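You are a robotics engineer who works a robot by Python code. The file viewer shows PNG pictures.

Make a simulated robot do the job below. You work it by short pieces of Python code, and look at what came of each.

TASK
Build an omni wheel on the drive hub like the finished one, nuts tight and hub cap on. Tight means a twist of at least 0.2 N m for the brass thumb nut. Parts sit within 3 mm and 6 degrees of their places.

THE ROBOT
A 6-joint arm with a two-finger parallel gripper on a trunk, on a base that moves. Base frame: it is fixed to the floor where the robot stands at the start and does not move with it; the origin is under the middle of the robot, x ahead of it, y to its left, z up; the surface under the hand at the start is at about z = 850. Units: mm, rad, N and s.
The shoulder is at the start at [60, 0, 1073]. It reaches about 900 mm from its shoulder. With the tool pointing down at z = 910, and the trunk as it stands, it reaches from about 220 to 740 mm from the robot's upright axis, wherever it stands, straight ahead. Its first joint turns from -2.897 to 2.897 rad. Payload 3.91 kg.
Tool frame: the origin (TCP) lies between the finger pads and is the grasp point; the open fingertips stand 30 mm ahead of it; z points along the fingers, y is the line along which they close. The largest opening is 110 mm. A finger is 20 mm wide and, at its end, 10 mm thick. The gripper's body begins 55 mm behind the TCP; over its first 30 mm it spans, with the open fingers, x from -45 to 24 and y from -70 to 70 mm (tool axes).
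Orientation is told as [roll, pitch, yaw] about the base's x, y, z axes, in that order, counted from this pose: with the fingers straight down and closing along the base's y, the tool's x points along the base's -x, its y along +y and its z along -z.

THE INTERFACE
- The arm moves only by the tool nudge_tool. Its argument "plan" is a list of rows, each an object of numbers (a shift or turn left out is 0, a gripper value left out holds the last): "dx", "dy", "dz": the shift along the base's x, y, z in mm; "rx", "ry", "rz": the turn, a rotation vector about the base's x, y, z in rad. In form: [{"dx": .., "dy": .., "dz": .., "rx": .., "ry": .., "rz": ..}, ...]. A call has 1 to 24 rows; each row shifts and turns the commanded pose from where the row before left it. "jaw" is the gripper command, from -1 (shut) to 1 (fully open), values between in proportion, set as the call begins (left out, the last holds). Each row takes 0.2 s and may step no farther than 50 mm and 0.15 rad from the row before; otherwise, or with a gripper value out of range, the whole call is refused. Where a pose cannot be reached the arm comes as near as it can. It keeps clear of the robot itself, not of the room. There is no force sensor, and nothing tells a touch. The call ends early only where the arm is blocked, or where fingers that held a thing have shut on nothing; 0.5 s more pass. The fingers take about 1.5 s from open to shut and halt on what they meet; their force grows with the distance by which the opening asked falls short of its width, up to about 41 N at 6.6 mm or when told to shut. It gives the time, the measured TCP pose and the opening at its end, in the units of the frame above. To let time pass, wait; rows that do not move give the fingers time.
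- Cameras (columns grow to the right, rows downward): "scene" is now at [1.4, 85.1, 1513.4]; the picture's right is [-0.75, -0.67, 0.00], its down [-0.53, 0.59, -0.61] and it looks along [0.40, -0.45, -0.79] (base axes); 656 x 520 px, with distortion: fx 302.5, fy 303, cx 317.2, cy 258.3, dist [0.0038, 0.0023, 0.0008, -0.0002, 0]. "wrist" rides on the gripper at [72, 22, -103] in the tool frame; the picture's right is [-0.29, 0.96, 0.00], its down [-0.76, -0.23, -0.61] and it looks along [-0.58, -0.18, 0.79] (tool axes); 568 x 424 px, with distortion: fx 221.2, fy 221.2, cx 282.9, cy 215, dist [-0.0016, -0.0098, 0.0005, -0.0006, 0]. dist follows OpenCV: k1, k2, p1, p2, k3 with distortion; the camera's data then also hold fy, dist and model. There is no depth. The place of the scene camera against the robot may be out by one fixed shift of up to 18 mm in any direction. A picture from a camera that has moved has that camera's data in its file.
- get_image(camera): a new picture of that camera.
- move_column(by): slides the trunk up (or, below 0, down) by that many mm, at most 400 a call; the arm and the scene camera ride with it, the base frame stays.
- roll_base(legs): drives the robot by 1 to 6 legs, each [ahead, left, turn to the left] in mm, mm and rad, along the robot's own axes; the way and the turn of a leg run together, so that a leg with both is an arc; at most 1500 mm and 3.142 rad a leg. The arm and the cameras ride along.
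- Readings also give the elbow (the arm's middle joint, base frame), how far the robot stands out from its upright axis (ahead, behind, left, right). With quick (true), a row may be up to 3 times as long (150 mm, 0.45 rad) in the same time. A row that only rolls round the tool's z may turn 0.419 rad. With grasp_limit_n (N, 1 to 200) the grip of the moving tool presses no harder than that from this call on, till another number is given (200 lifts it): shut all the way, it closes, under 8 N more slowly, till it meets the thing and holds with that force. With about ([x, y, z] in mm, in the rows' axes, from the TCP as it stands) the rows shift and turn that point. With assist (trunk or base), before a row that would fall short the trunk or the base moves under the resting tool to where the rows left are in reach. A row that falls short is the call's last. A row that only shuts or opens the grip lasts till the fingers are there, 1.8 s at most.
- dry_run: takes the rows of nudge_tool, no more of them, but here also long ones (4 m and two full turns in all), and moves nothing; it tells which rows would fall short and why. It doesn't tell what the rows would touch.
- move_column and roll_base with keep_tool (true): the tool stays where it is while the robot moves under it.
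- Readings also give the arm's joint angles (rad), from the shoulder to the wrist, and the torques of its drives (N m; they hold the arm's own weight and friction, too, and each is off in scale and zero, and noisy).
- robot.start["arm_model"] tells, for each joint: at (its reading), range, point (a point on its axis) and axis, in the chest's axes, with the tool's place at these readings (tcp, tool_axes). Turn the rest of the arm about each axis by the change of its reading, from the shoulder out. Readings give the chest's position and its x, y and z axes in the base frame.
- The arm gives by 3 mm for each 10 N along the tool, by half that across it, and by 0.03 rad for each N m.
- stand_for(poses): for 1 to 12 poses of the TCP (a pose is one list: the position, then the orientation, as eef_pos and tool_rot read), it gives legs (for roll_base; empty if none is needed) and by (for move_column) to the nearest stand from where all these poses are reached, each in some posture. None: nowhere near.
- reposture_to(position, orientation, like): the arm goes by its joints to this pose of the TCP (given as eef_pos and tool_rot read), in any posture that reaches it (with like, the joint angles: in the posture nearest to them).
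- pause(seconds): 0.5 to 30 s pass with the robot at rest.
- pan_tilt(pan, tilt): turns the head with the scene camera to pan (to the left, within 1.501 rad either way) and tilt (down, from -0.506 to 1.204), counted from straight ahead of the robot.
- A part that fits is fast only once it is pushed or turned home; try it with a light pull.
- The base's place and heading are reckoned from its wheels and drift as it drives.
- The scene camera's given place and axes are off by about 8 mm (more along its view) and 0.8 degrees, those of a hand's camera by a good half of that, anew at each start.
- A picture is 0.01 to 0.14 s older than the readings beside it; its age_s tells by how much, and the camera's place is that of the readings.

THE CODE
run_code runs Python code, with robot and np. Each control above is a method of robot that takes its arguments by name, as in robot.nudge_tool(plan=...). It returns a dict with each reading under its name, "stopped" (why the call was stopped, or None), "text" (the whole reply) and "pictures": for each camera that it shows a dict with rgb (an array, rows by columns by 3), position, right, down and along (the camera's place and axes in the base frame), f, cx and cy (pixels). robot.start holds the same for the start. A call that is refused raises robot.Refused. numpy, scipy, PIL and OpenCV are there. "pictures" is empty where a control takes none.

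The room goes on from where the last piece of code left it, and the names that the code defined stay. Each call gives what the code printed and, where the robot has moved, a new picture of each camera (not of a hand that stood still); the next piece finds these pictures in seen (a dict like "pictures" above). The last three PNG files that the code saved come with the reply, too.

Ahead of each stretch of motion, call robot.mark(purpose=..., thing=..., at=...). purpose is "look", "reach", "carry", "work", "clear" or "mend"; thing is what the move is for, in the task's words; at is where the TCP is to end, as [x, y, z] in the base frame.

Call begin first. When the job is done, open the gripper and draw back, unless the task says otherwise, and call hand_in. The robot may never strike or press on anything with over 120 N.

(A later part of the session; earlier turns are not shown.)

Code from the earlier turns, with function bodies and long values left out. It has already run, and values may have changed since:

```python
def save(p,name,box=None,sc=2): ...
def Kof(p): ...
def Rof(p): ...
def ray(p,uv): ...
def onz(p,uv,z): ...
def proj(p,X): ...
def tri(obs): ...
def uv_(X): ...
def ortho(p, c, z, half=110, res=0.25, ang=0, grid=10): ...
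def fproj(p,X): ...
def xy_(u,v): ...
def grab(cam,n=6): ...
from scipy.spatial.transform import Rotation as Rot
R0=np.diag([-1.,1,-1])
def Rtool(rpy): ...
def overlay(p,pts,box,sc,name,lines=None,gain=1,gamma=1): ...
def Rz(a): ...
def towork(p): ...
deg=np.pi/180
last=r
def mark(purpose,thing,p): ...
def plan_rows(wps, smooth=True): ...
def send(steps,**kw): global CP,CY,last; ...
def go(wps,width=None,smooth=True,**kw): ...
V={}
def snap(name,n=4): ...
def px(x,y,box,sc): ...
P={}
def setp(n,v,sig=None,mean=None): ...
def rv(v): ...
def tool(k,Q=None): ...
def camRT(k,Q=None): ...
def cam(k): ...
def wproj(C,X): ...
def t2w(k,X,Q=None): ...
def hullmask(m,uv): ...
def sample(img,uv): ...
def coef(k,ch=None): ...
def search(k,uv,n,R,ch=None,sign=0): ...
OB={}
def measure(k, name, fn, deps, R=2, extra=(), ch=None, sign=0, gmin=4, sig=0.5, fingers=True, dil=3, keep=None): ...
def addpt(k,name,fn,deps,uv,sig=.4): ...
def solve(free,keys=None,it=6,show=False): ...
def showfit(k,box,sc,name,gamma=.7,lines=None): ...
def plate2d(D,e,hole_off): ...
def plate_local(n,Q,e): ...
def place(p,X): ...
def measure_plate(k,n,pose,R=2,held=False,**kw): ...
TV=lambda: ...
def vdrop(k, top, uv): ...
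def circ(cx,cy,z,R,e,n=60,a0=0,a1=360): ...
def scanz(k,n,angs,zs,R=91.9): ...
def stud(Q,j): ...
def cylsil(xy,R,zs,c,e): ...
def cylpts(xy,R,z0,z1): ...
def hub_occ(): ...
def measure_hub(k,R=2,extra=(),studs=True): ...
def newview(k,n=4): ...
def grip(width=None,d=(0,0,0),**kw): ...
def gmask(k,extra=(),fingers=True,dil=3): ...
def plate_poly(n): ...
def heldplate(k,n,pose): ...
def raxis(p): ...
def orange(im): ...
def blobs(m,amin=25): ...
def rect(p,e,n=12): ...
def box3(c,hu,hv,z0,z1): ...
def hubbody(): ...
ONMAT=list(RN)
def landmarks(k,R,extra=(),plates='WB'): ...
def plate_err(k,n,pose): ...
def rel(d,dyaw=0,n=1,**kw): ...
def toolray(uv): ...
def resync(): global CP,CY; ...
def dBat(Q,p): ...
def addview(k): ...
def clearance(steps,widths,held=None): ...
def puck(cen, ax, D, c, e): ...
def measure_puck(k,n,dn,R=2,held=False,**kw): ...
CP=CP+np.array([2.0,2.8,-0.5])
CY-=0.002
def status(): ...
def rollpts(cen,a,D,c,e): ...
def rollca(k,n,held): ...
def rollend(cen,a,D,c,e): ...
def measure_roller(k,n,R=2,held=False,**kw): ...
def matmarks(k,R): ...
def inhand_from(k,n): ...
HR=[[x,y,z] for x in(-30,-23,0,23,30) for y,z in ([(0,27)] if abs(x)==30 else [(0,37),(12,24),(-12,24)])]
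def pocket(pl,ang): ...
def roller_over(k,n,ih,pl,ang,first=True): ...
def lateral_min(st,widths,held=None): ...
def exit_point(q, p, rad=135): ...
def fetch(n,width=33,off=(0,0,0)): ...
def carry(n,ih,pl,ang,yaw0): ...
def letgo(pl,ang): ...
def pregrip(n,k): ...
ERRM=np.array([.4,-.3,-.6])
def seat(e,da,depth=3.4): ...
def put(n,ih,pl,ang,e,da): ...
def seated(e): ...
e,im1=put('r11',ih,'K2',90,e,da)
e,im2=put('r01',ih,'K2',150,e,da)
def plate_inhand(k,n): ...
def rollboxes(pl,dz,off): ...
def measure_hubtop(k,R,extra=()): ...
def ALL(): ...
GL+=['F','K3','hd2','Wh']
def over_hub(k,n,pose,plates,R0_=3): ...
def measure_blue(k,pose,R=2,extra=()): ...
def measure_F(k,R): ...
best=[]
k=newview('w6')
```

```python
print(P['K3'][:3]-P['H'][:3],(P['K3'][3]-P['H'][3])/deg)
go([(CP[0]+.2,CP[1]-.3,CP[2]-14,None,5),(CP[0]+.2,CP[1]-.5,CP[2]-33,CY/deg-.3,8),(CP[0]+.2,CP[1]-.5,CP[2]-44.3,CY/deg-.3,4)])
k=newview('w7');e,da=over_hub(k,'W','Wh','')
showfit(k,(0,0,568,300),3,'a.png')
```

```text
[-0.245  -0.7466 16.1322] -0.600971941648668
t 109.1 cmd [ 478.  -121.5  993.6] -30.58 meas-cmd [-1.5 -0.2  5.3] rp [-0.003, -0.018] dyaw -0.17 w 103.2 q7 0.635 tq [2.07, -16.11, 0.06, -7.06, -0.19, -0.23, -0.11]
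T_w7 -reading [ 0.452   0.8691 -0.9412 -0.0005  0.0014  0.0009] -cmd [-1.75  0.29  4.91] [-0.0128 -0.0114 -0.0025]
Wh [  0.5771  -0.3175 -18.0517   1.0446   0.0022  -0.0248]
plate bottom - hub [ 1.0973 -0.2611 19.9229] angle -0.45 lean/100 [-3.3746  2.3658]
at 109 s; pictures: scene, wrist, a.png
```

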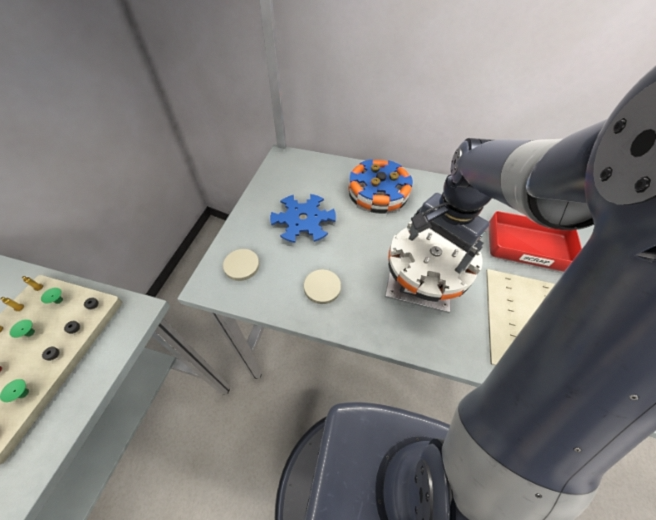

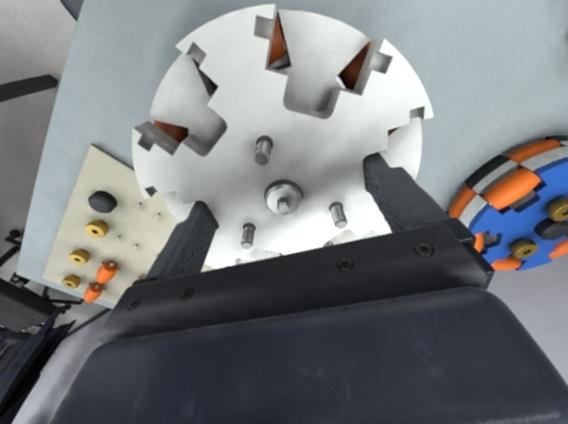

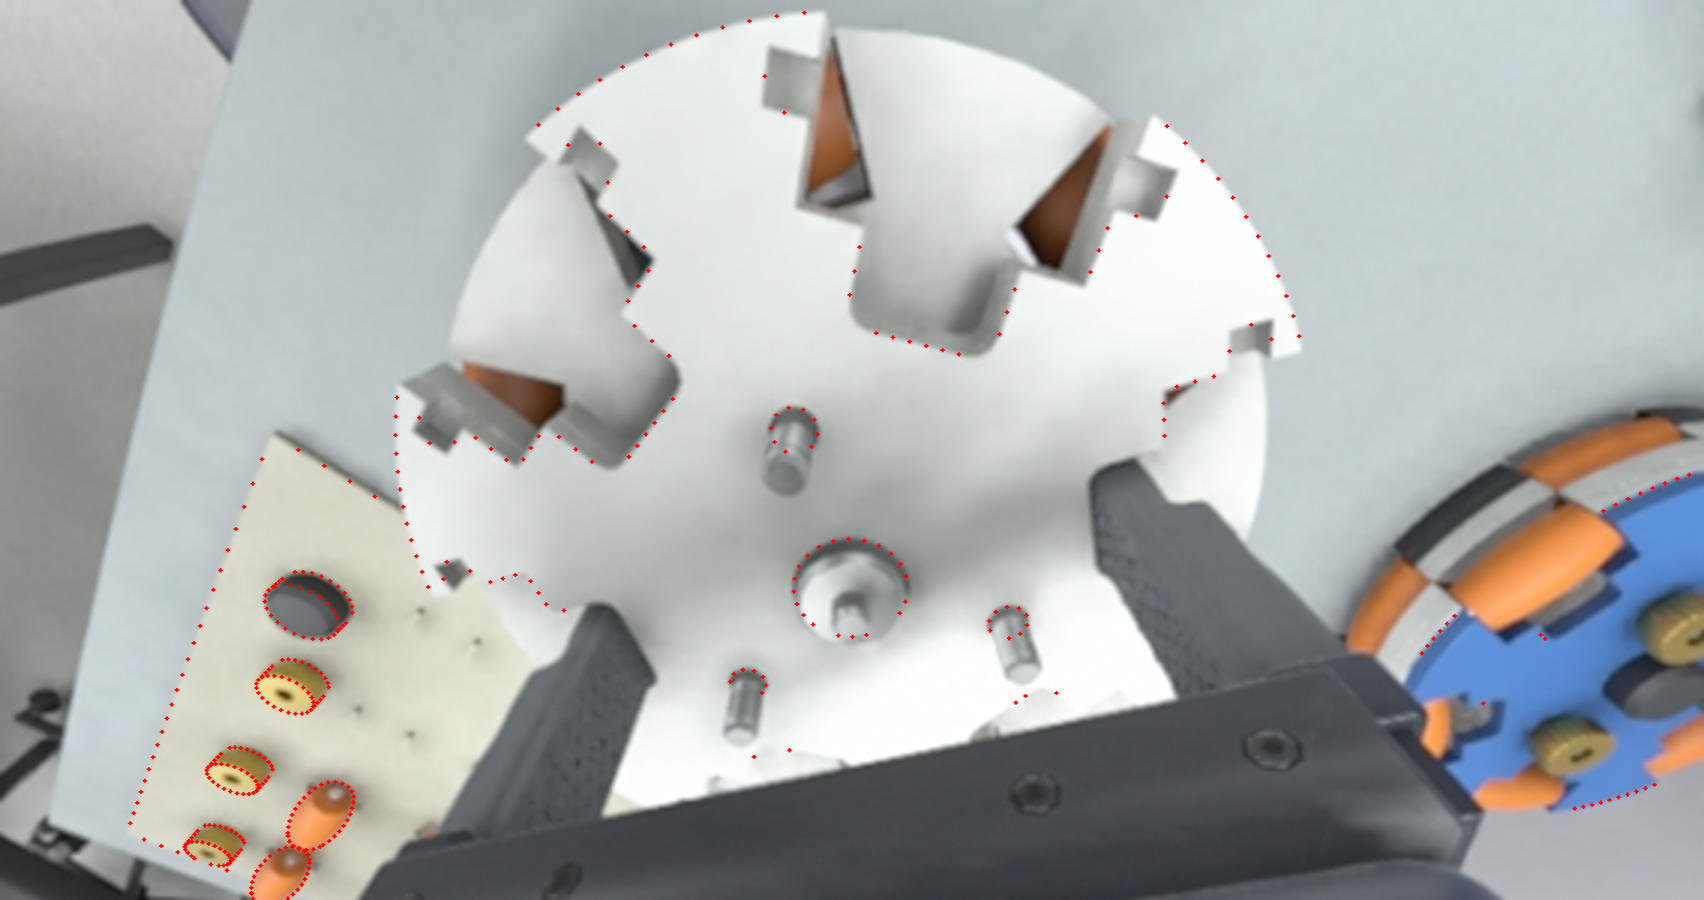

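```python
k='w7';Xw=t2w(k,place(P['Wh'],np.array([[0,0,-28.]]))@R0)[0]
for ang in(-150,-90,-30,30,90,150):
    q,a=pocket('K3',ang);n='L%d'%ang
    setp(n,[*(q-[0,0,2.7]),(a+90)*deg,0],[2,2,.4,.03,.01])
    for R in(3,2,1.2):
        measure_roller('w1',n,R,extra=hub_occ(),dil=1,ch=(1,0,-1));solve([n])
    d=Rz(-a*deg)@(P[n][:3]-q)
    # white lower pocket centre
    cands=t2w(k,place(P['Wh'],np.array([[80*np.cos(j*60*deg),80*np.sin(j*60*deg),-28.] for j in range(6)]))@R0)
    wq=cands[np.argmin(np.linalg.norm(cands[:,:2]-q[:2],axis=1))]
    print(ang,'roller-black pocket',np.round(d,2),'roller-white pocket',np.round(Rz(-a*deg)@(P[n][:3]-wq),2),len(OB[('w1',n)]['q']))
showfit('w1',(370,20,520,240),6,'a.png')
save(V['w7']['S'],'b.png',(375,200,495,320),9)
```

```text
-150 roller-black pocket [ 0.   0.  -2.7] roller-white pocket [ 1.42 -0.43 -5.05] 0
-90 roller-black pocket [ 1.83  0.37 -2.65] roller-white pocket [ 2.36 -1.11 -8.29] 9
-30 roller-black pocket [-0.41 -1.02 -2.82] roller-white pocket [-1.25 -2.31 -9.9 ] 18
30 roller-black pocket [-0.32 -0.65 -2.61] roller-white pocket [-1.72 -0.62 -7.84] 22
90 roller-black pocket [ 0.08 -0.51 -2.57] roller-white pocket [-0.41  0.68 -4.51] 26
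150 roller-black pocket [ 0.37 -1.41 -2.72] roller-white pocket [ 1.34 -0.49 -3.22] 16
at 109 s; pictures: a.png, b.png
```

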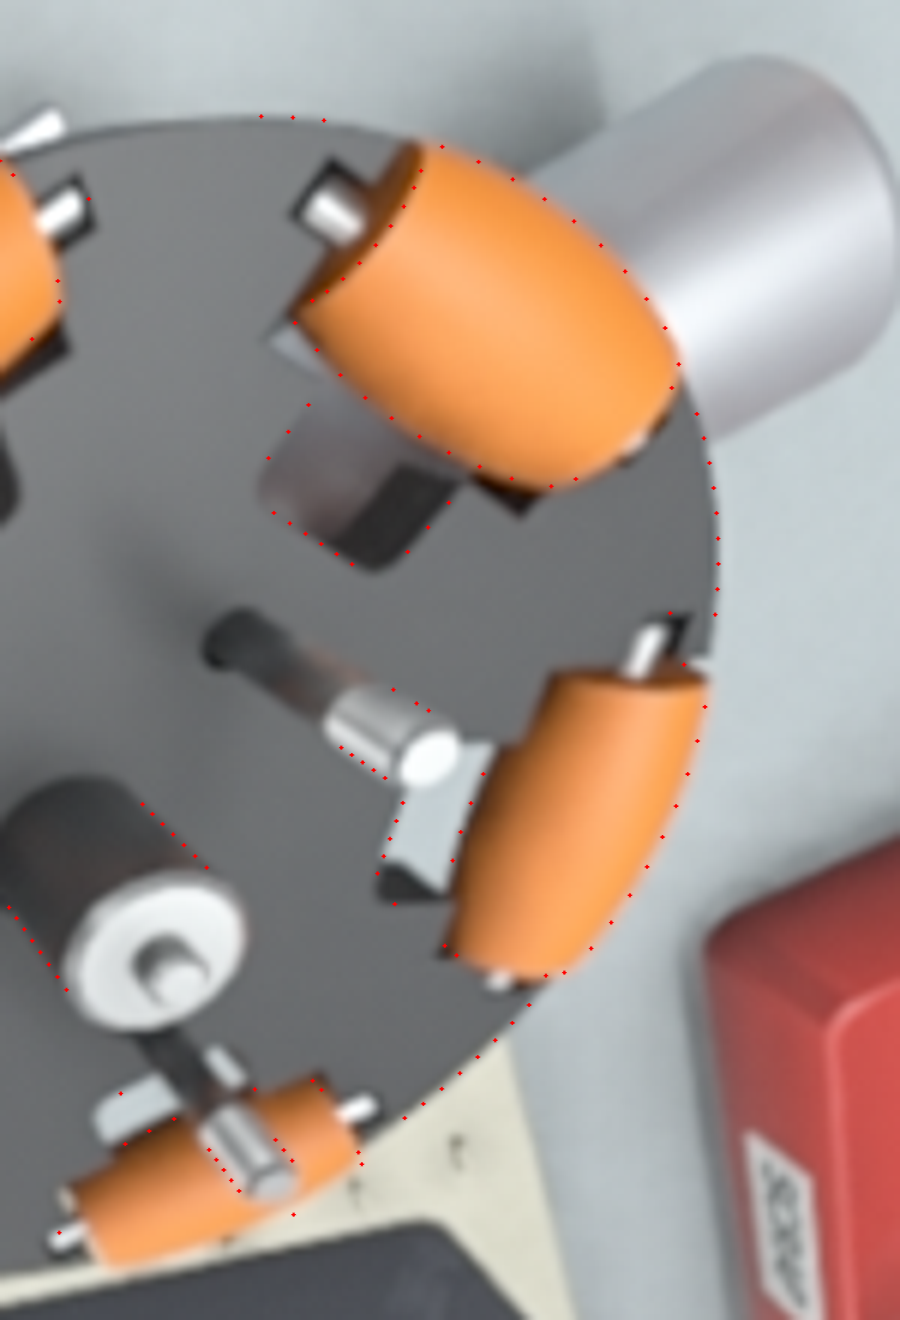

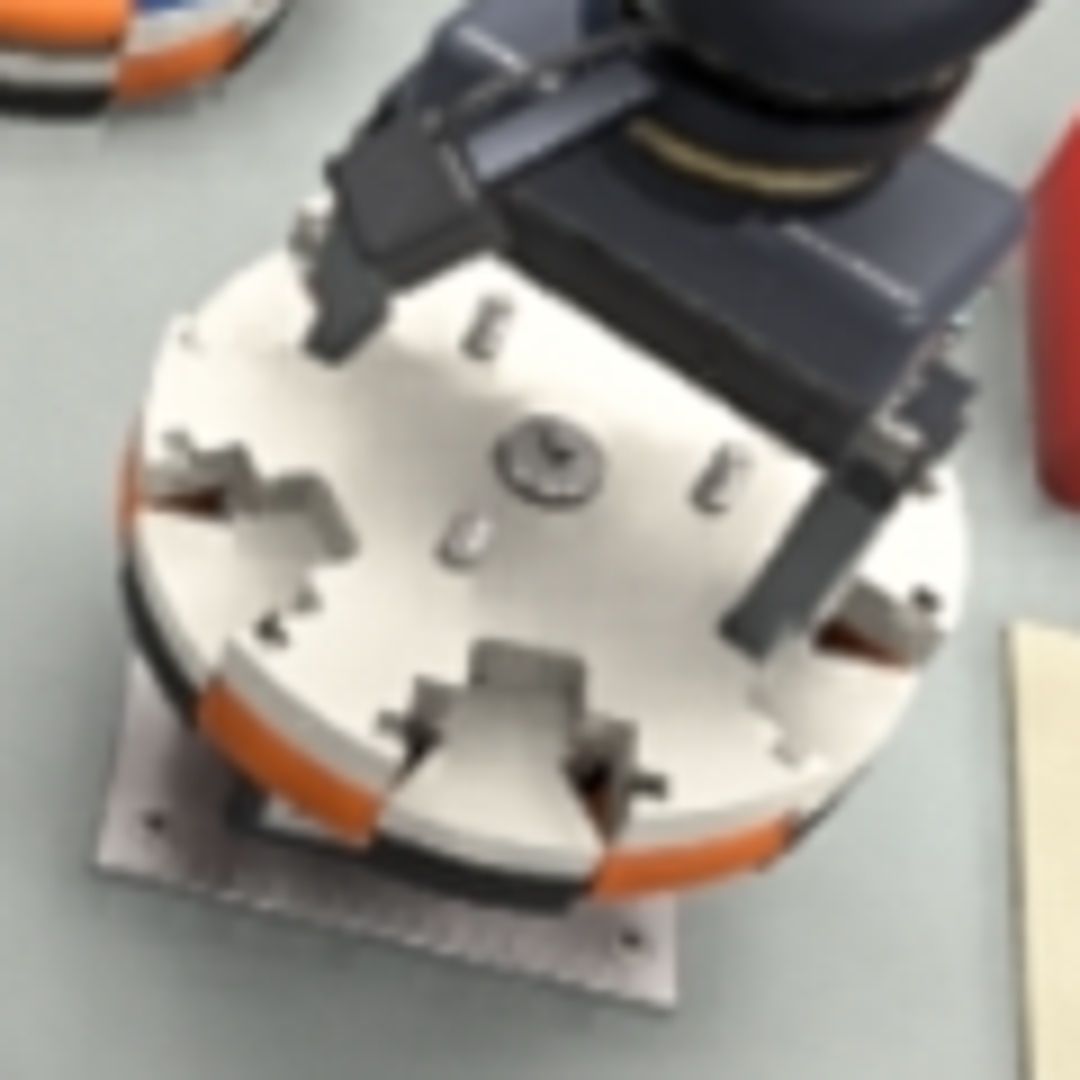

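```python
def tool_for_plate(pose,cen,ang):
    p=P[pose];M=Rz(ang)@(rv([p[4],p[5],0])@Rz(p[3])).T
    yaw=np.arctan2(M[1,0],M[0,0]);tl=Rot.from_matrix(M@Rz(-yaw)).as_rotvec()
    return np.array(cen)-M@p[:3],yaw,tl[:2]
t,yaw,tl=tool_for_plate('Wh',P['H'][:3]+[-.45,-.65,24.5+28],P['H'][3]-1.0*deg)
d=t-np.array([-1.9,-.2,.8])-CP;dt=tl-np.array([-.008,-.0055]);dy=yaw+.001-CY;print(d,dt,dy/deg)
mark('mend','white plate',t-[0,0,8.5])
send(np.array([[0,0,d[2]*.6,0,0,0],[d[0],d[1],d[2]*.4,dy,*dt]]))
TILT=np.array([-.003,-.005])+dt
k=newview('w8');e,da=over_hub(k,'W','Wh','')
def rollgaps(k,pose,names,th_,off):
    cands=t2w(k,place(P[pose],np.array([[80*np.cos((off+j*60)*deg),80*np.sin((off+j*60)*deg),-th_] for j in range(6)]))@R0)
    for n in names:
        q=P[n][:3];a=np.arctan2(*(q-P['H'][:3])[1::-1]);wq=cands[np.argmin(np.linalg.norm(cands[:,:2]-q[:2],axis=1))]
        print(n,np.round(Rz(-a)@(q-wq),2),end='; ')
    print()
LN=['L%d'%a for a in(-150,-90,-30,30,90,150)];rollgaps(k,'Wh',LN,28,0)
```

```text
[ 0.1578 -0.9842  8.7304] [0.019  0.0278] -0.6112353270976051
t 109.8 cmd [ 478.1 -122.5 1002.4] -31.19 meas-cmd [ 0.2 -0.3  0.3] rp [0.001, 0.029] dyaw 0.33 w 103.2 q7 0.6 tq [0.95, -22.3, 0.01, -10.41, -0.49, -0.21, 0.05]
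T_w8 -reading [-0.02    0.5178  0.3778  0.0004  0.0007  0.0006] -cmd [-1.07  0.04  1.7 ] [0.0158 0.0251 0.0052]
Wh [  0.573   -0.3084 -18.1658   1.0444   0.0018  -0.0231]
plate bottom - hub [ 0.2107 -0.1588 25.2852] angle -0.66 lean/100 [ 0.4418 -0.5429]
L-150 [  0.69   0.37 -11.95]; L-90 [  2.43  -0.   -11.38]; L-30 [ -0.46  -1.7  -11.45]; L30 [ -0.99  -0.88 -11.66]; L90 [ -0.51   0.01 -12.15]; L150 [  0.46  -0.59 -12.4 ];
at 110 s; pictures: scene, wrist
```

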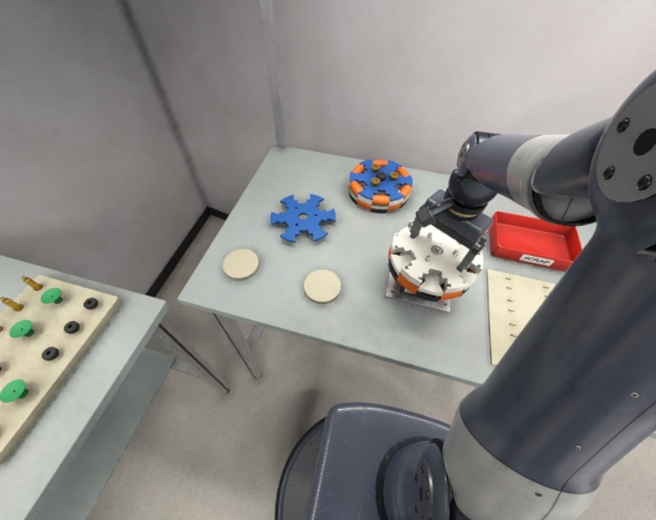

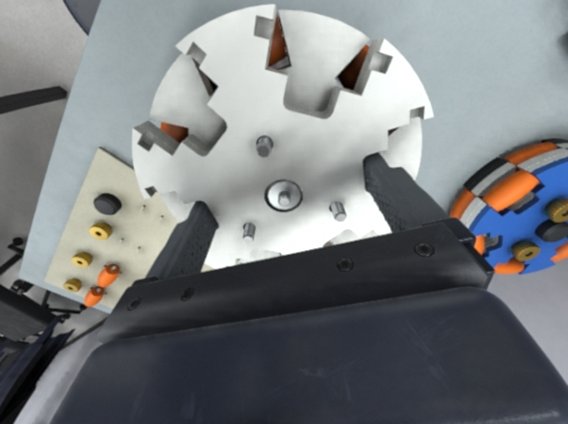

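```python
send(np.array([[-.7,-.3,-1.2,-.8*deg],[0,0,-1.2,0],[0,0,-1.5,0],[0,0,-1.3,0]]))
k=newview('w9');e,da=over_hub(k,'W','Wh','');rollgaps(k,'Wh',LN,28,0)
```

```text
t 110.9 cmd [ 477.4 -122.8  997.2] -31.99 meas-cmd [-0.7  0.9  3.1] rp [-0.004, 0.025] dyaw 0.73 w 103.2 q7 0.616 tq [2.89, -16.56, 0.07, -6.12, -0.19, 0.29, 0.23]
T_w9 -reading [ 0.5048  0.9096  0.0991 -0.0017  0.      0.0005] -cmd [-0.25  0.81  4.13] [0.0071 0.0232 0.0126]
Wh [  0.6027  -0.2473 -18.4275   1.0444   0.0004  -0.0186]
plate bottom - hub [ 0.3287 -0.0269 22.2568] angle -1.03 lean/100 [0.7189 0.2365]
L-150 [ 0.86  0.94 -9.42]; L-90 [ 2.56  0.4  -8.98]; L-30 [-0.5  -1.35 -8.55]; L30 [-1.16 -0.42 -8.14]; L90 [-0.65  0.64 -8.49]; L150 [ 0.49  0.1  -9.24];
at 111 s; pictures: scene, wrist
```

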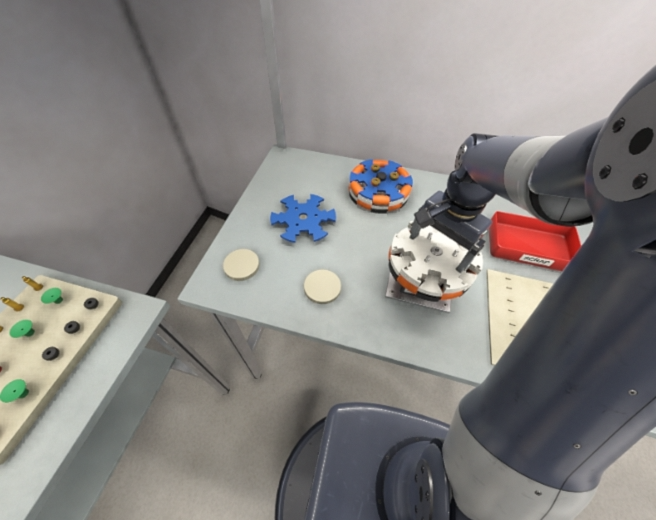

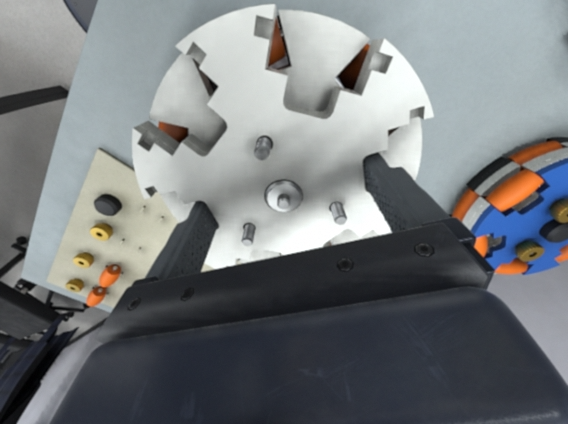

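```python
send(np.array([[0,0,0,.45*deg]]*3))
k=newview('w10');e,da=over_hub(k,'W','Wh','');rollgaps(k,'Wh',LN,28,0)
```

```text
t 111.8 cmd [ 477.4 -122.8  997.2] -30.64 meas-cmd [-0.6  0.6  0.2] rp [0.003, 0.028] dyaw -0.16 w 103.2 q7 0.595 tq [1.21, -20.3, 0.05, -8.67, -0.55, 0.48, 0.06]
T_w10 -reading [ 0.4852  0.6398 -0.0258  0.0011 -0.0006  0.0002] -cmd [-0.57  0.09  0.85] [ 0.0169  0.0229 -0.0022]
Wh [  0.5779  -0.3086 -18.219    1.0444   0.0016  -0.0229]
plate bottom - hub [ 0.1079 -0.3517 19.184 ] angle -0.53 lean/100 [ 0.2396 -0.6595]
L-150 [ 0.5   0.08 -5.66]; L-90 [ 2.23 -0.08 -5.18]; L-30 [-0.47 -1.65 -5.44]; L30 [-0.81 -0.93 -5.75]; L90 [-0.32 -0.26 -6.15]; L150 [ 0.48 -0.98 -6.21];
at 112 s; pictures: scene, wrist
```

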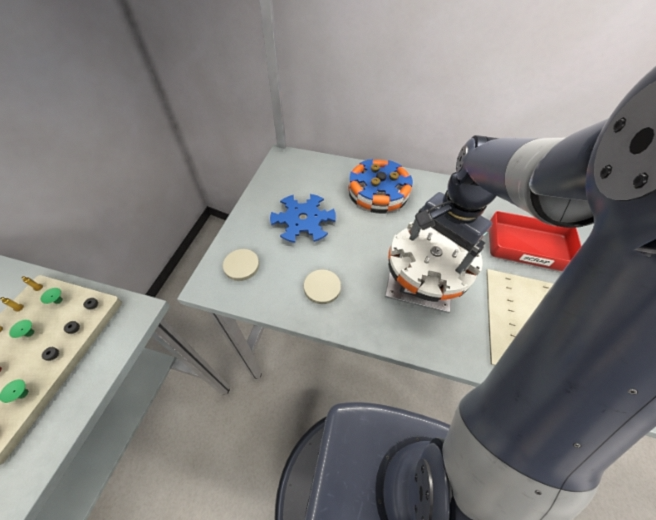

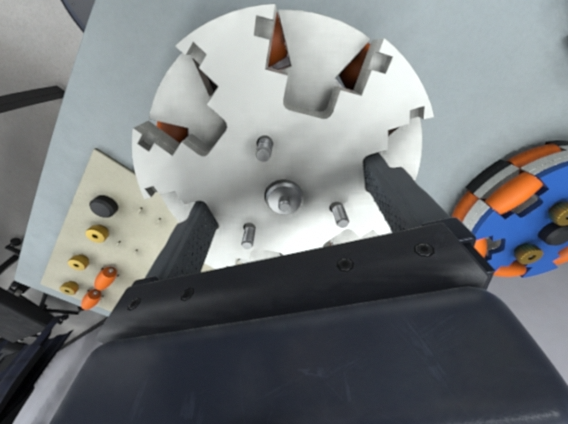

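```python
mark('carry','white plate',CP-[0,0,4.8])
send(np.array([[.2,.2,-2.4,0,-.002,-.001],[0,0,-2.4,0,0,0]]));TILT+=[-.002,-.001]
k=newview('w11');e,da=over_hub(k,'W','Wh','')
```

```text
t 112.3 cmd [ 477.6 -122.6  992.4] -30.64 meas-cmd [-0.4  0.7  2.5] rp [0.0, 0.022] dyaw -0.11 w 103.2 q7 0.604 tq [1.87, -17.66, 0.09, -7.85, -0.26, 0.16, -0.16]
T_w11 -reading [ 0.378   0.5989 -0.0971  0.0002  0.0005 -0.    ] -cmd [-0.84  0.05  2.88] [ 0.0102  0.0203 -0.002 ]
Wh [  0.5673  -0.3152 -18.2094   1.0444   0.0017  -0.023 ]
plate bottom - hub [ 0.1527 -0.5064 16.4222] angle -0.52 lean/100 [-0.0397  0.0105]
at 112 s; pictures: scene, wrist
```

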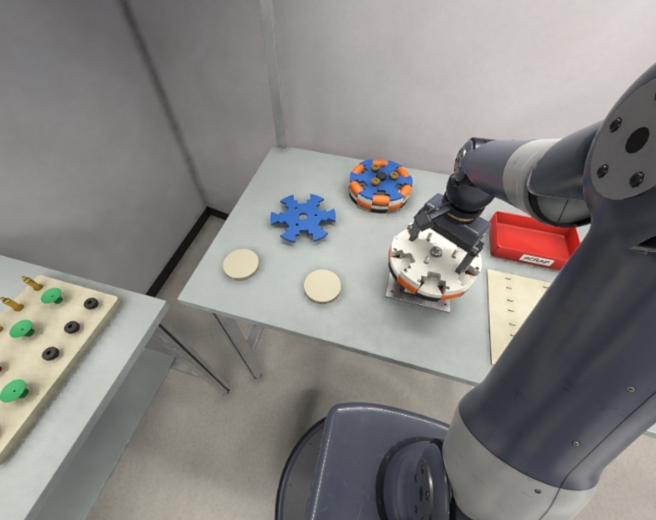

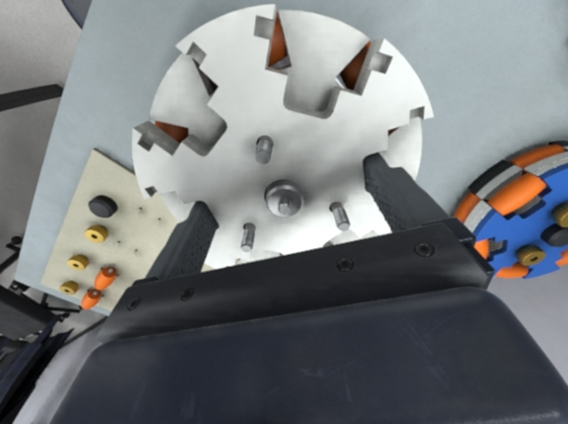

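```python
X=t2w('w11',place(P['Wh'],np.zeros((1,3)))@R0)[0]
setp('W1',[*X,P['H'][3]-.52*deg,0,0],[5,5,5,.1,.02,.02])
mark('clear','white plate',(*CP[:2],1044))
grip(110)
st=plan_rows([(CP[0]+.3,CP[1]-.2,1012,None,20),(CP[0],CP[1],1044,None,16)]);st=np.c_[st,np.zeros((len(st),2))];st[-2:,4:]=-TILT/2
send(st);TILT=np.zeros(2)
TOP=987;WHEEL=[cylpts(P['H'][:2],93,932,987)];PLACED=[]
k=newview('w12')
def hub_occ(): return [cylpts(stud(P,j),4,TOP-11,P['H'][2]+66) for j in range(3)]+[cylpts(P['H'][:2],11.7,TOP-11,P['H'][2]+52),cylpts(P['H'][:2],4,TOP-11,P['H'][2]+62)]
for R in(3,2,1.2):
    matmarks(k,R);measure_F(k,R);measure_blue(k,'B0',R);measure_plate(k,'W','W1',R,extra=hub_occ());solve(['T_'+k,'W1'],show=['W1','T_'+k] if R==1.2 else False)
print(P['W1'][:3]-P['H'][:3],(P['W1'][3]-P['H'][3])/deg);GL.append('W1')
showfit(k,(130,0,450,280),4,'b.png')
assert abs(P['W1'][2]-P['H'][2]-44.2)<1
def fetch(n,width=33,off=(0,0,0),rise=True,stop=None):
    p=np.r_[P[n][:2],890.6]-ERRM+off;q=CP.copy();y0=CY/deg;y1=-90.5
    x,t=exit_point(q,p,150 if not rise else 135);w0=last['grip_width']
    for zc in np.arange(max(TOP+45,0 if rise else q[2]),1075,5):
        st=plan_rows(([(q[0],q[1],q[2]+14,None,14),(q[0],q[1],zc,None,32)] if rise else [])+[(*x,zc,y0+(y1-y0)*t*.9),(p[0],p[1],935,y1),(p[0],p[1],stop or p[2],y1,15)])
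        m,cl=lateral_min(st,[w0,width])
        if m>=11: break
    assert m>=11,cl
    mark('reach','roller',p);send(st,**({} if abs(width-w0)<3 else {'jaw':width/55-1}))
    return pregrip(n,n+'g')
ERRM=np.array([-.6,-.6,-.6]);ERRH=np.array([-.7,-.4,0.3])
ih=fetch('r22',rise=False);assert -27<ih[2]<-24.5
e,da=carry('r22',ih,'W1',0,-90)
e,im1=put('r22',ih,'W1',0,e,da);save(im1,'a.png',None,1)
```

```text
t 112.9 cmd [ 477.6 -122.6  992.4] -30.64 meas-cmd [-0.3 -1.6  1.7] rp [-0.001, 0.022] dyaw -0.05 w 110.1 q7 0.602 tq [-0.18, -18.09, 0.13, -8.21, 0.09, 0.07, -0.1]
t 114.5 cmd [ 477.6 -122.6 1044. ] -30.64 meas-cmd [-2.2 -2.1  1. ] rp [-0.002, -0.004] dyaw 0.01 w 110.1 q7 0.616 tq [-0.14, -17.05, 0.08, -8.74, -0.05, -0.09, -0.03]
T_w12 -reading [ 0.5997  1.382   0.3373 -0.0013  0.0004  0.    ] -cmd [-2.16 -1.39  2.2 ] [-0.0042 -0.0028 -0.0001]
W1 [ 476.3321 -123.0864  977.1414    0.5088   -0.0015   -0.0012] +- [0.2055 0.2155 0.1554 0.0009 0.0022 0.0021]
[-0.2564 -0.7111 44.5447] -0.4467703291016609
t 118.6 cmd [ 531.6 -498.7  891.2] -90.5 meas-cmd [-0.5  0.6  0.4] rp [-0.003, -0.003] dyaw 0.28 w 33.1 q7 0.949 tq [0.69, -29.9, 0.12, -8.22, 0.02, -0.14, -0.12]
before grip [  1.752   1.199 -26.419  -0.002   0.008] true-cmd [-1.68  1.13  1.62] [-0.0037  0.0018  0.0029]
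t 119.4 cmd [ 531.6 -498.7  891.2] -90.5 meas-cmd [-1.   0.9  0.8] rp [-0.003, -0.002] dyaw 0.28 w 23.7 q7 0.949 tq [0.25, -28.97, 0.11, -8.4, -0.02, 0.04, -0.03]
t 123.8 cmd [ 557.  -122.1 1015.3] -90.85 meas-cmd [-2.3  0.   0.9] rp [-0.001, -0.003] dyaw -0.01 w 23.7 q7 1.656 tq [0.38, -22.65, 0.06, -9.02, 0.07, -0.1, -0.05]
r22o inhand [  1.687  -0.256 -26.39   -0.002  -0.007] plate [ 475.668 -123.121  977.091    0.506] 
  roller-pocket [  9.07 -39.37  12.89] radial/axial [-11.15 -38.83] ang -29.99 pitch -0.19 true-cmd [-2.06  0.17  1.11] [-0.0036 -0.0005 -0.0006] n 12 144 res [0.1, 0.11]
Traceback (most recent call last):
  File "code53", line 28, in <module>
    e,im1=put('r22',ih,'W1',0,e,da);save(im1,'a.png',None,1)
          ~~~^^^^^^^^^^^^^^^^^^^^^^
  File "code37", line 3, in put
    assert np.abs(e[:2]).max()<3.8 and abs(da)<2.5 and 9<e[2]<16
           ^^^^^^^^^^^^^^^^^^^^^^^^^^^^^^^^^^^^^^^^^^^^^^^^^^^^^
AssertionError
at 124 s; pictures: scene, wrist, b.png
```

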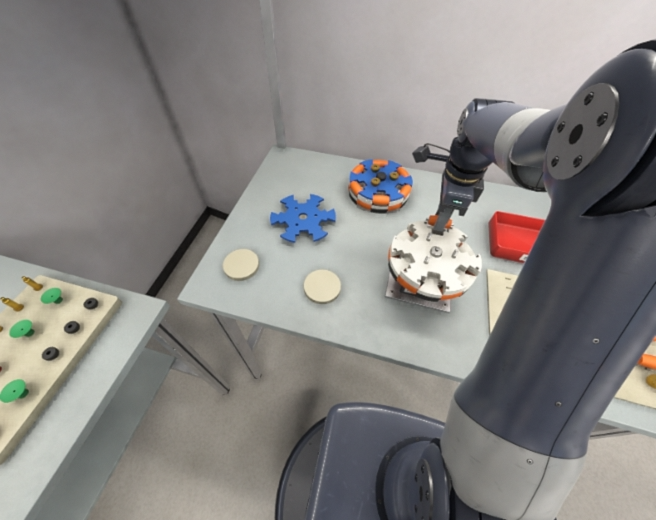

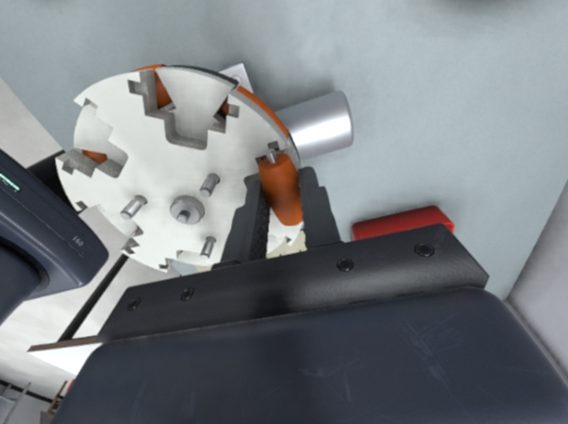

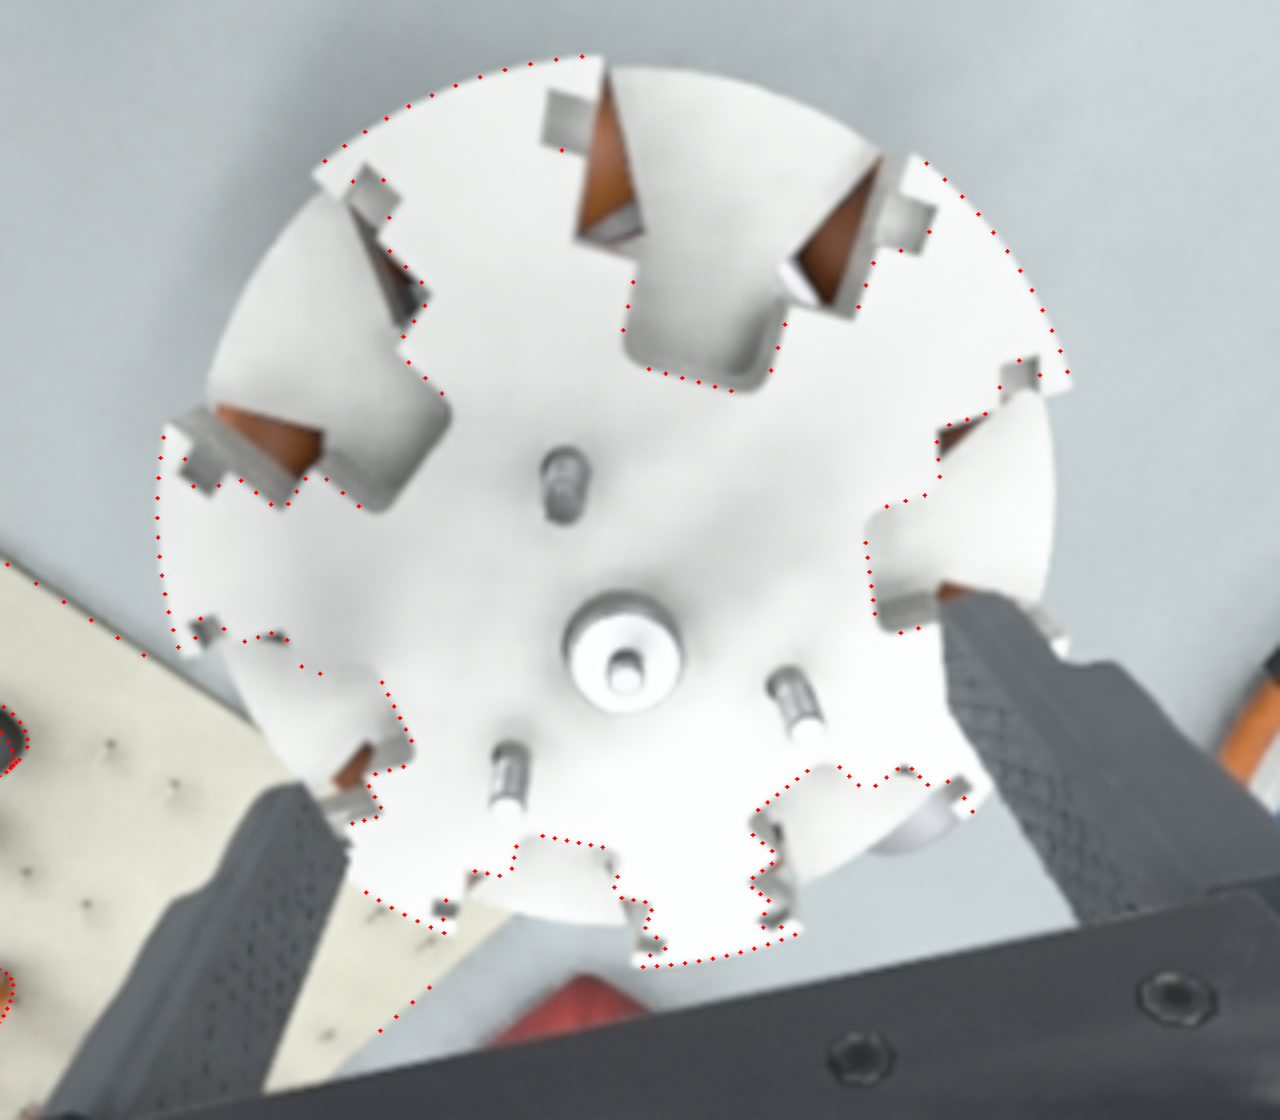

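```python
def pocket(pl,ang):
    a0=P[pl][3]/deg+(30 if P[pl][2]>960 else 0);a=a0+60*round((ang-a0)/60)
    return P[pl][:3]+80*np.array([np.cos(a*deg),np.sin(a*deg),0]),a
e,da=roller_over('r22o','r22',ih,'W1',0)
e,im1=put('r22',ih,'W1',0,e,da);save(im1,'a.png',None,1.5)
```

```text
r22o inhand [  1.687  -0.256 -26.39   -0.002  -0.007] plate [ 475.668 -123.121  977.091    0.506] 
  roller-pocket [-0.94  0.81 12.89] radial/axial [-0.95  0.8 ] ang 0.01 pitch -0.19 true-cmd [-2.06  0.17  1.11] [-0.0036 -0.0005 -0.0006] n 12 144 res [0.1, 0.11]
t 124.9 cmd [ 558.  -122.9  998.9] -90.85 meas-cmd [-1.  -0.1  0.6] rp [-0.001, -0.003] dyaw -0.0 w 23.7 q7 1.656 tq [-0.1, -23.77, 0.12, -8.87, -0.01, 0.01, -0.06]
r22s inhand [  1.627  -0.243 -26.289  -0.004  -0.006] plate [ 476.4   -123.454  977.075    0.507] 
  roller-pocket [ 0.34  0.44 -2.95] radial/axial [0.34 0.44] ang -0.11 pitch -0.15 true-cmd [-0.99  0.27  1.54] [-0.0036  0.0001 -0.0004] n 8 125 res [0.36, 0.12]
at 125 s; pictures: scene, wrist, a.png
```

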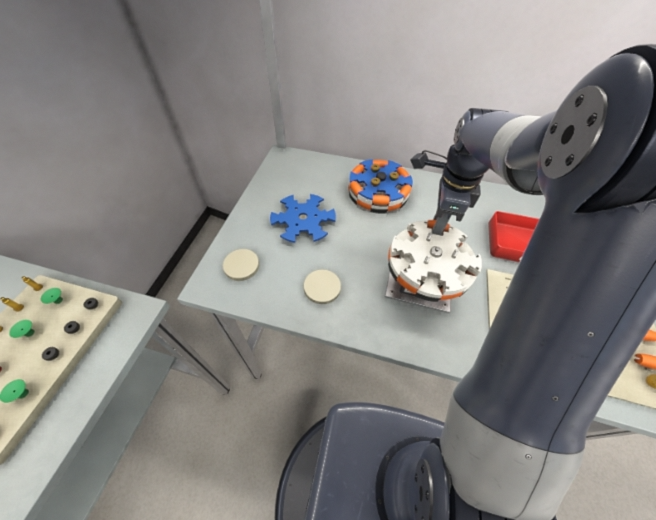

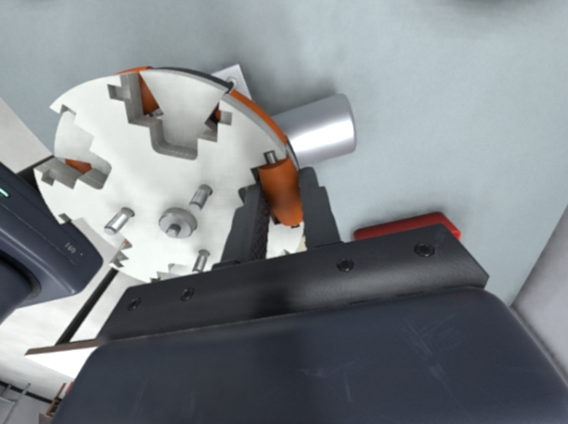

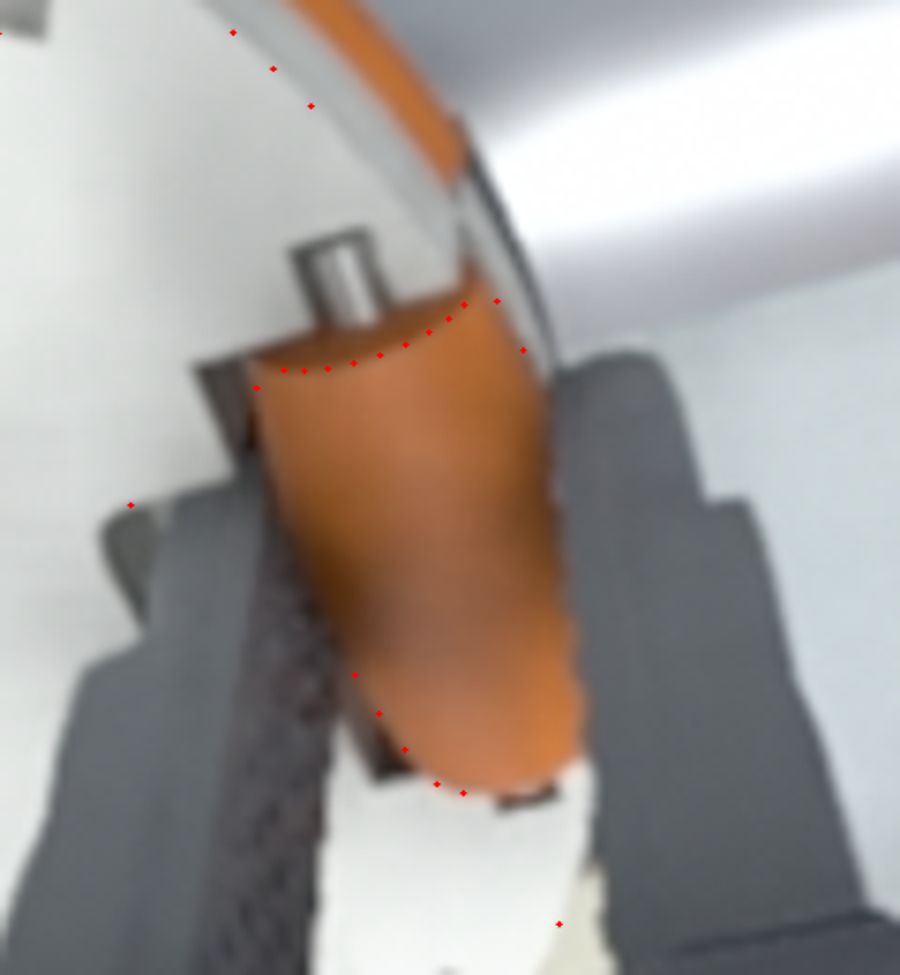

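```python
ERRM=np.array([-1.4,-.2,-.5]);ERRH=np.array([-1.1,-.3,0.5])
def put(n,ih,pl,ang,e,da):
    assert np.abs(e[:2]).max()<3.8 and abs(da)<2.5 and 9<e[2]<16
    seat(e,da,3.0)
    k=newview(n+'s');e,da=roller_over(k,n,ih,pl,ang,False)
    t=np.array([-np.sin(ang*deg),np.cos(ang*deg),0]);ax=e@t
    if seated(e) and abs(ax)>.7:
        rel(-ax*t);k=newview(n+'t');e,da=roller_over(k,n,ih,pl,ang,False)
    return e,showfit(k,(225,120,345,250),5,None)
def seated(e): return -3.9<e[2]<-1.3 and np.abs(e[:2]).max()<1.6
letgo('W1',0)
ih=fetch('r12');assert -27<ih[2]<-24.5
e,da=carry('r12',ih,'W1',60,-30)
e,im1=put('r12',ih,'W1',60,e,da);save(im1,'a.png',None,1);assert seated(e)
letgo('W1',60)
ih=fetch('r02');assert -27<ih[2]<-24.5
e,da=carry('r02',ih,'W1',180,-90)
e,im2=put('r02',ih,'W1',180,e,da)
save(np.hstack([im1,im2]),'a.png',None,1)
```

```text
t 125.5 cmd [ 558.  -122.9  998.9] -90.85 meas-cmd [-0.7 -0.6  0.1] rp [-0.001, -0.003] dyaw -0.0 w 32.7 q7 1.656 tq [-0.37, -23.65, 0.24, -8.73, 0.01, 0.05, -0.02]
t 130.2 cmd [ 470.7 -498.6  891.1] -90.5 meas-cmd [-1.3 -0.   1.9] rp [-0.003, 0.001] dyaw 0.22 w 32.7 q7 0.876 tq [-0.63, -27.5, 0.13, -7.74, 0.05, 0.05, -0.01]
before grip [  0.565   0.861 -26.503  -0.003   0.007] true-cmd [-2.21  0.33  1.92] [-0.      0.0011  0.003 ]
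Traceback (most recent call last):
  File "code55", line 13, in <module>
    e,da=carry('r12',ih,'W1',60,-30)
         ~~~~~^^^^^^^^^^^^^^^^^^^^^^
  File "code33", line 28, in carry
    assert abs(ih[0])<2.2 and abs(ih[1])<2.5 and -26.5<ih[2]<-21.5
           ^^^^^^^^^^^^^^^^^^^^^^^^^^^^^^^^^^^^^^^^^^^^^^^^^^^^^^^
AssertionError
at 130 s; pictures: scene, wrist
```

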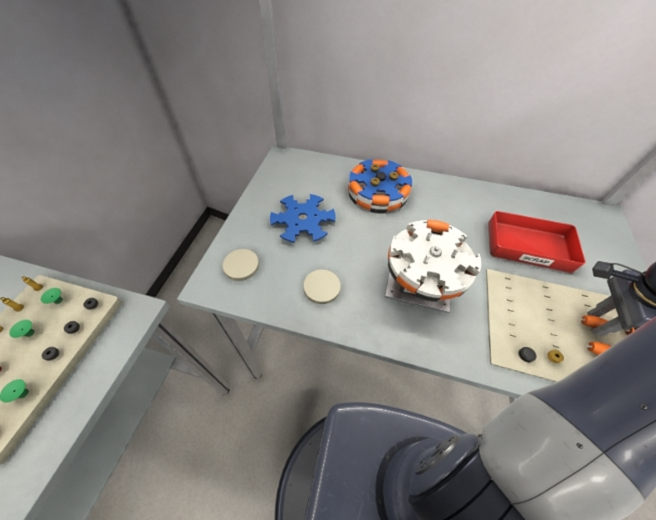

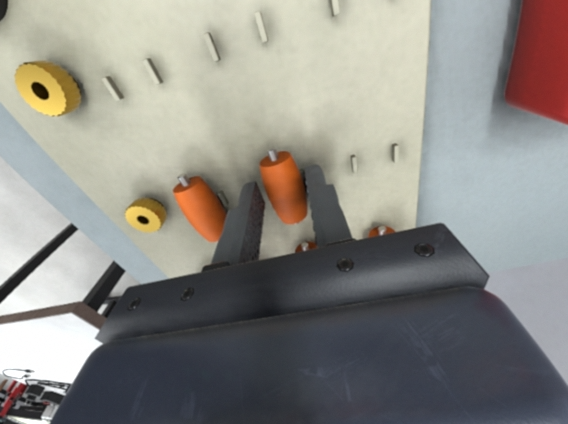

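```python
ERRM=np.array([-1.8,0.2,0.1])
def carry(n,ih,pl,ang,yaw0):
    assert abs(ih[0])<2.2 and abs(ih[1])<2.5 and -27<ih[2]<-24.5
    grip();ONMAT.remove(n);assert 22<last['grip_width']<26.5
    q,a=pocket(pl,ang);yaw=a+90+180*round((yaw0-a-90)/180);p=CP.copy();y0=CY/deg
    q=q-Rz(yaw*deg)@np.array([ih[0],0,ih[2]])+[0,0,12]-ERRH
    x,t=exit_point(q,p,145)
    for zc in np.arange(TOP+50,1085,5):
        st=plan_rows([(p[0],p[1],925,None,18),(*x,zc,yaw+(y0-yaw)*t*.9),(q[0],q[1],zc,yaw),(q[0],q[1],q[2],yaw,max(10,(zc-q[2])/3+.1))])
        m,cl=lateral_min(st,[25],HR)
        if m>=10: break
    assert m>=10,cl
    mark('carry','roller',q-[0,0,15]);send(st)
    k=newview(n+'o');return roller_over(k,n,ih,pl,ang)
e,da=carry('r12',ih,'W1',60,-30)
e,im1=put('r12',ih,'W1',60,e,da);save(im1,'a.png',None,1);assert seated(e)
letgo('W1',60)
ih=fetch('r02')
e,da=carry('r02',ih,'W1',180,-90)
e,im2=put('r02',ih,'W1',180,e,da)
save(np.hstack([im1,im2]),'a.png',None,1)
```

```text
t 130.7 cmd [ 470.7 -498.6  891.1] -90.5 meas-cmd [-2.6  0.8  2.6] rp [-0.003, 0.001] dyaw 0.22 w 23.7 q7 0.88 tq [0.21, -26.49, 0.06, -8.02, 0.01, -0.02, -0.07]
t 135.3 cmd [ 518.   -53.8 1015.1] -30.85 meas-cmd [-1.9 -1.2  1.2] rp [-0.003, -0.002] dyaw -0.02 w 23.7 q7 0.763 tq [0.05, -21.3, 0.03, -9.32, 0.08, 0.05, -0.09]
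r12o inhand [  1.018  -0.054 -26.617  -0.003  -0.013] plate [ 476.497 -123.33   977.072    0.508] 
  roller-pocket [-0.98 -0.84 13.3 ] radial/axial [-1.23  0.41] ang -0.19 pitch -0.65 true-cmd [-2.21 -1.05  1.84] [-0.0036  0.0002 -0.0008] n 13 149 res [0.07, 0.1]
t 136.5 cmd [518.9 -53.  998.8] -30.72 meas-cmd [-1.5  0.8  6.9] rp [-0.001, -0.012] dyaw -0.15 w 23.7 q7 0.77 tq [1.78, -10.56, 0.0, -3.88, -0.18, -0.42, -0.1]
r12s inhand [  1.027  -0.028 -26.626  -0.005  -0.013] plate [ 477.676 -122.467  977.087    0.507] 
  roller-pocket [-0.27  0.74  3.21] radial/axial [0.49 0.61] ang -0.22 pitch 0.6 true-cmd [-2.15  0.19  8.03] [ 0.0083 -0.0323 -0.0029] n 5 141 res [0.71, 0.12]
Traceback (most recent call last):
  File "code56", line 16, in <module>
    e,im1=put('r12',ih,'W1',60,e,da);save(im1,'a.png',None,1);assert seated(e)
                                                                     ~~~~~~^^^
AssertionError
at 137 s; pictures: scene, wrist, a.png
```

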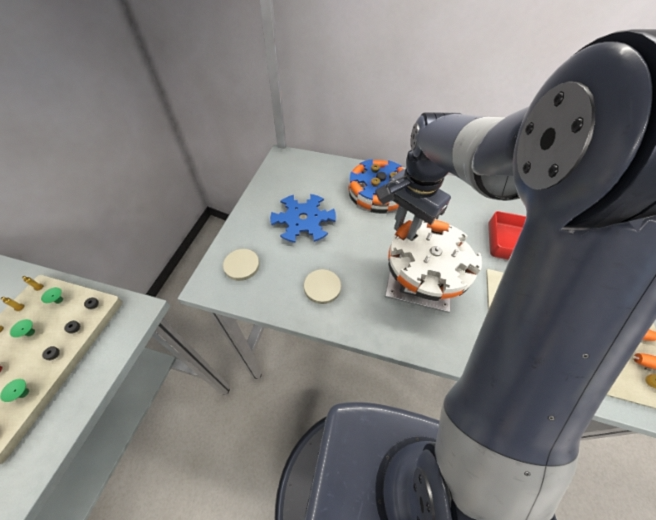

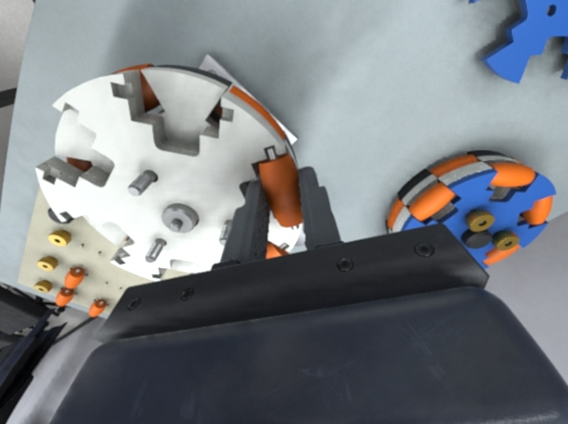

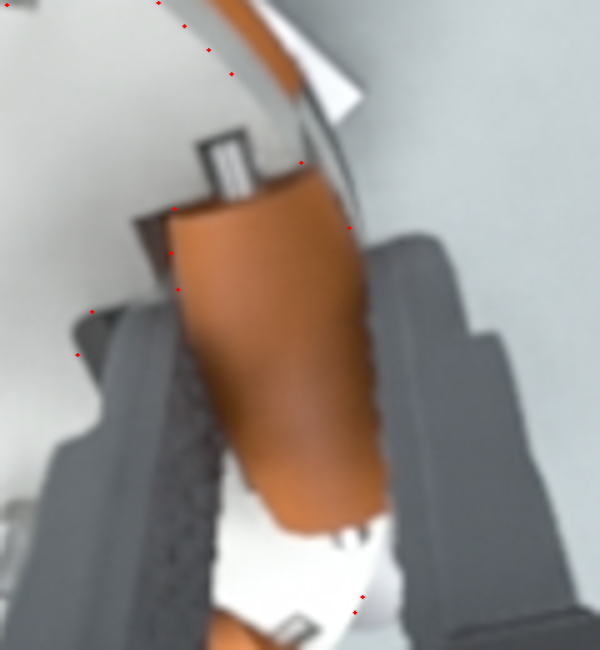

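```python
def tilted_fit(k,h,pl,ang,pitches):
    best=[]
    for pit in pitches:
        setp(h,[1.0,-.1,-26.3,0,pit],[2,.7,1.5,.05,.3])
        for R in(4,2,1.2):
            measure_roller(k,h,R,held=True,fingers=1,dil=0,ch=(1,0,-1));solve([h],keys=[(k,h),(k,h+'e')] if (k,h+'e') in OB else [(k,h)])
        best.append(((np.abs(OB[(k,h)]['res'](P))<1).sum()+(np.abs(OB[(k,h+'e')]['res'](P))<1).sum(),P[h].copy()));print(best[-1])
    P[h]=max(best,key=lambda b:b[0])[1]
    pk='pl_'+k;setp(pk,P[pl],[1,1,2,.02,.05,.05]);ex=[t2w(k,np.array(box3(P[h],31,13,P[h][2]-18,P[h][2]+18))@R0)]
    for R in(4,2,1.2):
        matmarks(k,R);measure_F(k,R);measure_blue(k,'B0',R)
        measure_plate(k,pl[0],pk,R,extra=hub_occ()+ex+PLACED);solve(['T_'+k,pk])
    cen,ax=rollca(k,h,True)(P);q,a=pocket(pk,ang);p=P[pk]
    M=Rz(-a*deg)@rv([p[4],p[5],0]).T
    print('plate',p,'tool',tool(k)[0]-CP,P['T_'+k][3:],'\nroller in pocket frame',M@(cen-p[:3])-[80,0,0],'axis',M@ax)
    C=camRT(k);e1=np.cross(ax,[0,0,1]);e1/=np.linalg.norm(e1);e2=np.cross(e1,ax);aa=np.linspace(0,6.283,30)[:,None]
    return overlay(V[k],wproj(C,rollpts(cen,ax,P['rd'],C[0],0)),(225,120,345,250),9,None,gamma=.7,lines=[wproj(C,cen+s_*ax+r_*(np.cos(aa)*e1+np.sin(aa)*e2)) for s_,r_ in((-29.5,2.5),(29.5,2.5),(-23,9.9))])
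addview('r12s')
save(tilted_fit('r12s','r12x','W1',60,(.15,.25,.35)),'a.png',None,1)
```

```text
(np.int64(16), array([  1.1951,  -0.2073, -26.4636,   0.0107,   0.2282]))
(np.int64(16), array([  1.2103,  -0.2078, -26.4764,   0.011 ,   0.2291]))
(np.int64(16), array([  1.89  ,  -0.0754, -26.4231,   0.0269,   0.2863]))
plate [ 477.506  -122.8995  978.3296    0.5078   -0.0215    0.0257] tool [-1.6376  0.3889  7.7868] [-0.006  -0.0101 -0.0025] 
roller in pocket frame [0.4719 0.4922 4.4012] axis [ 0.0035 -0.9686  0.2486]
at 137 s; pictures: a.png
```

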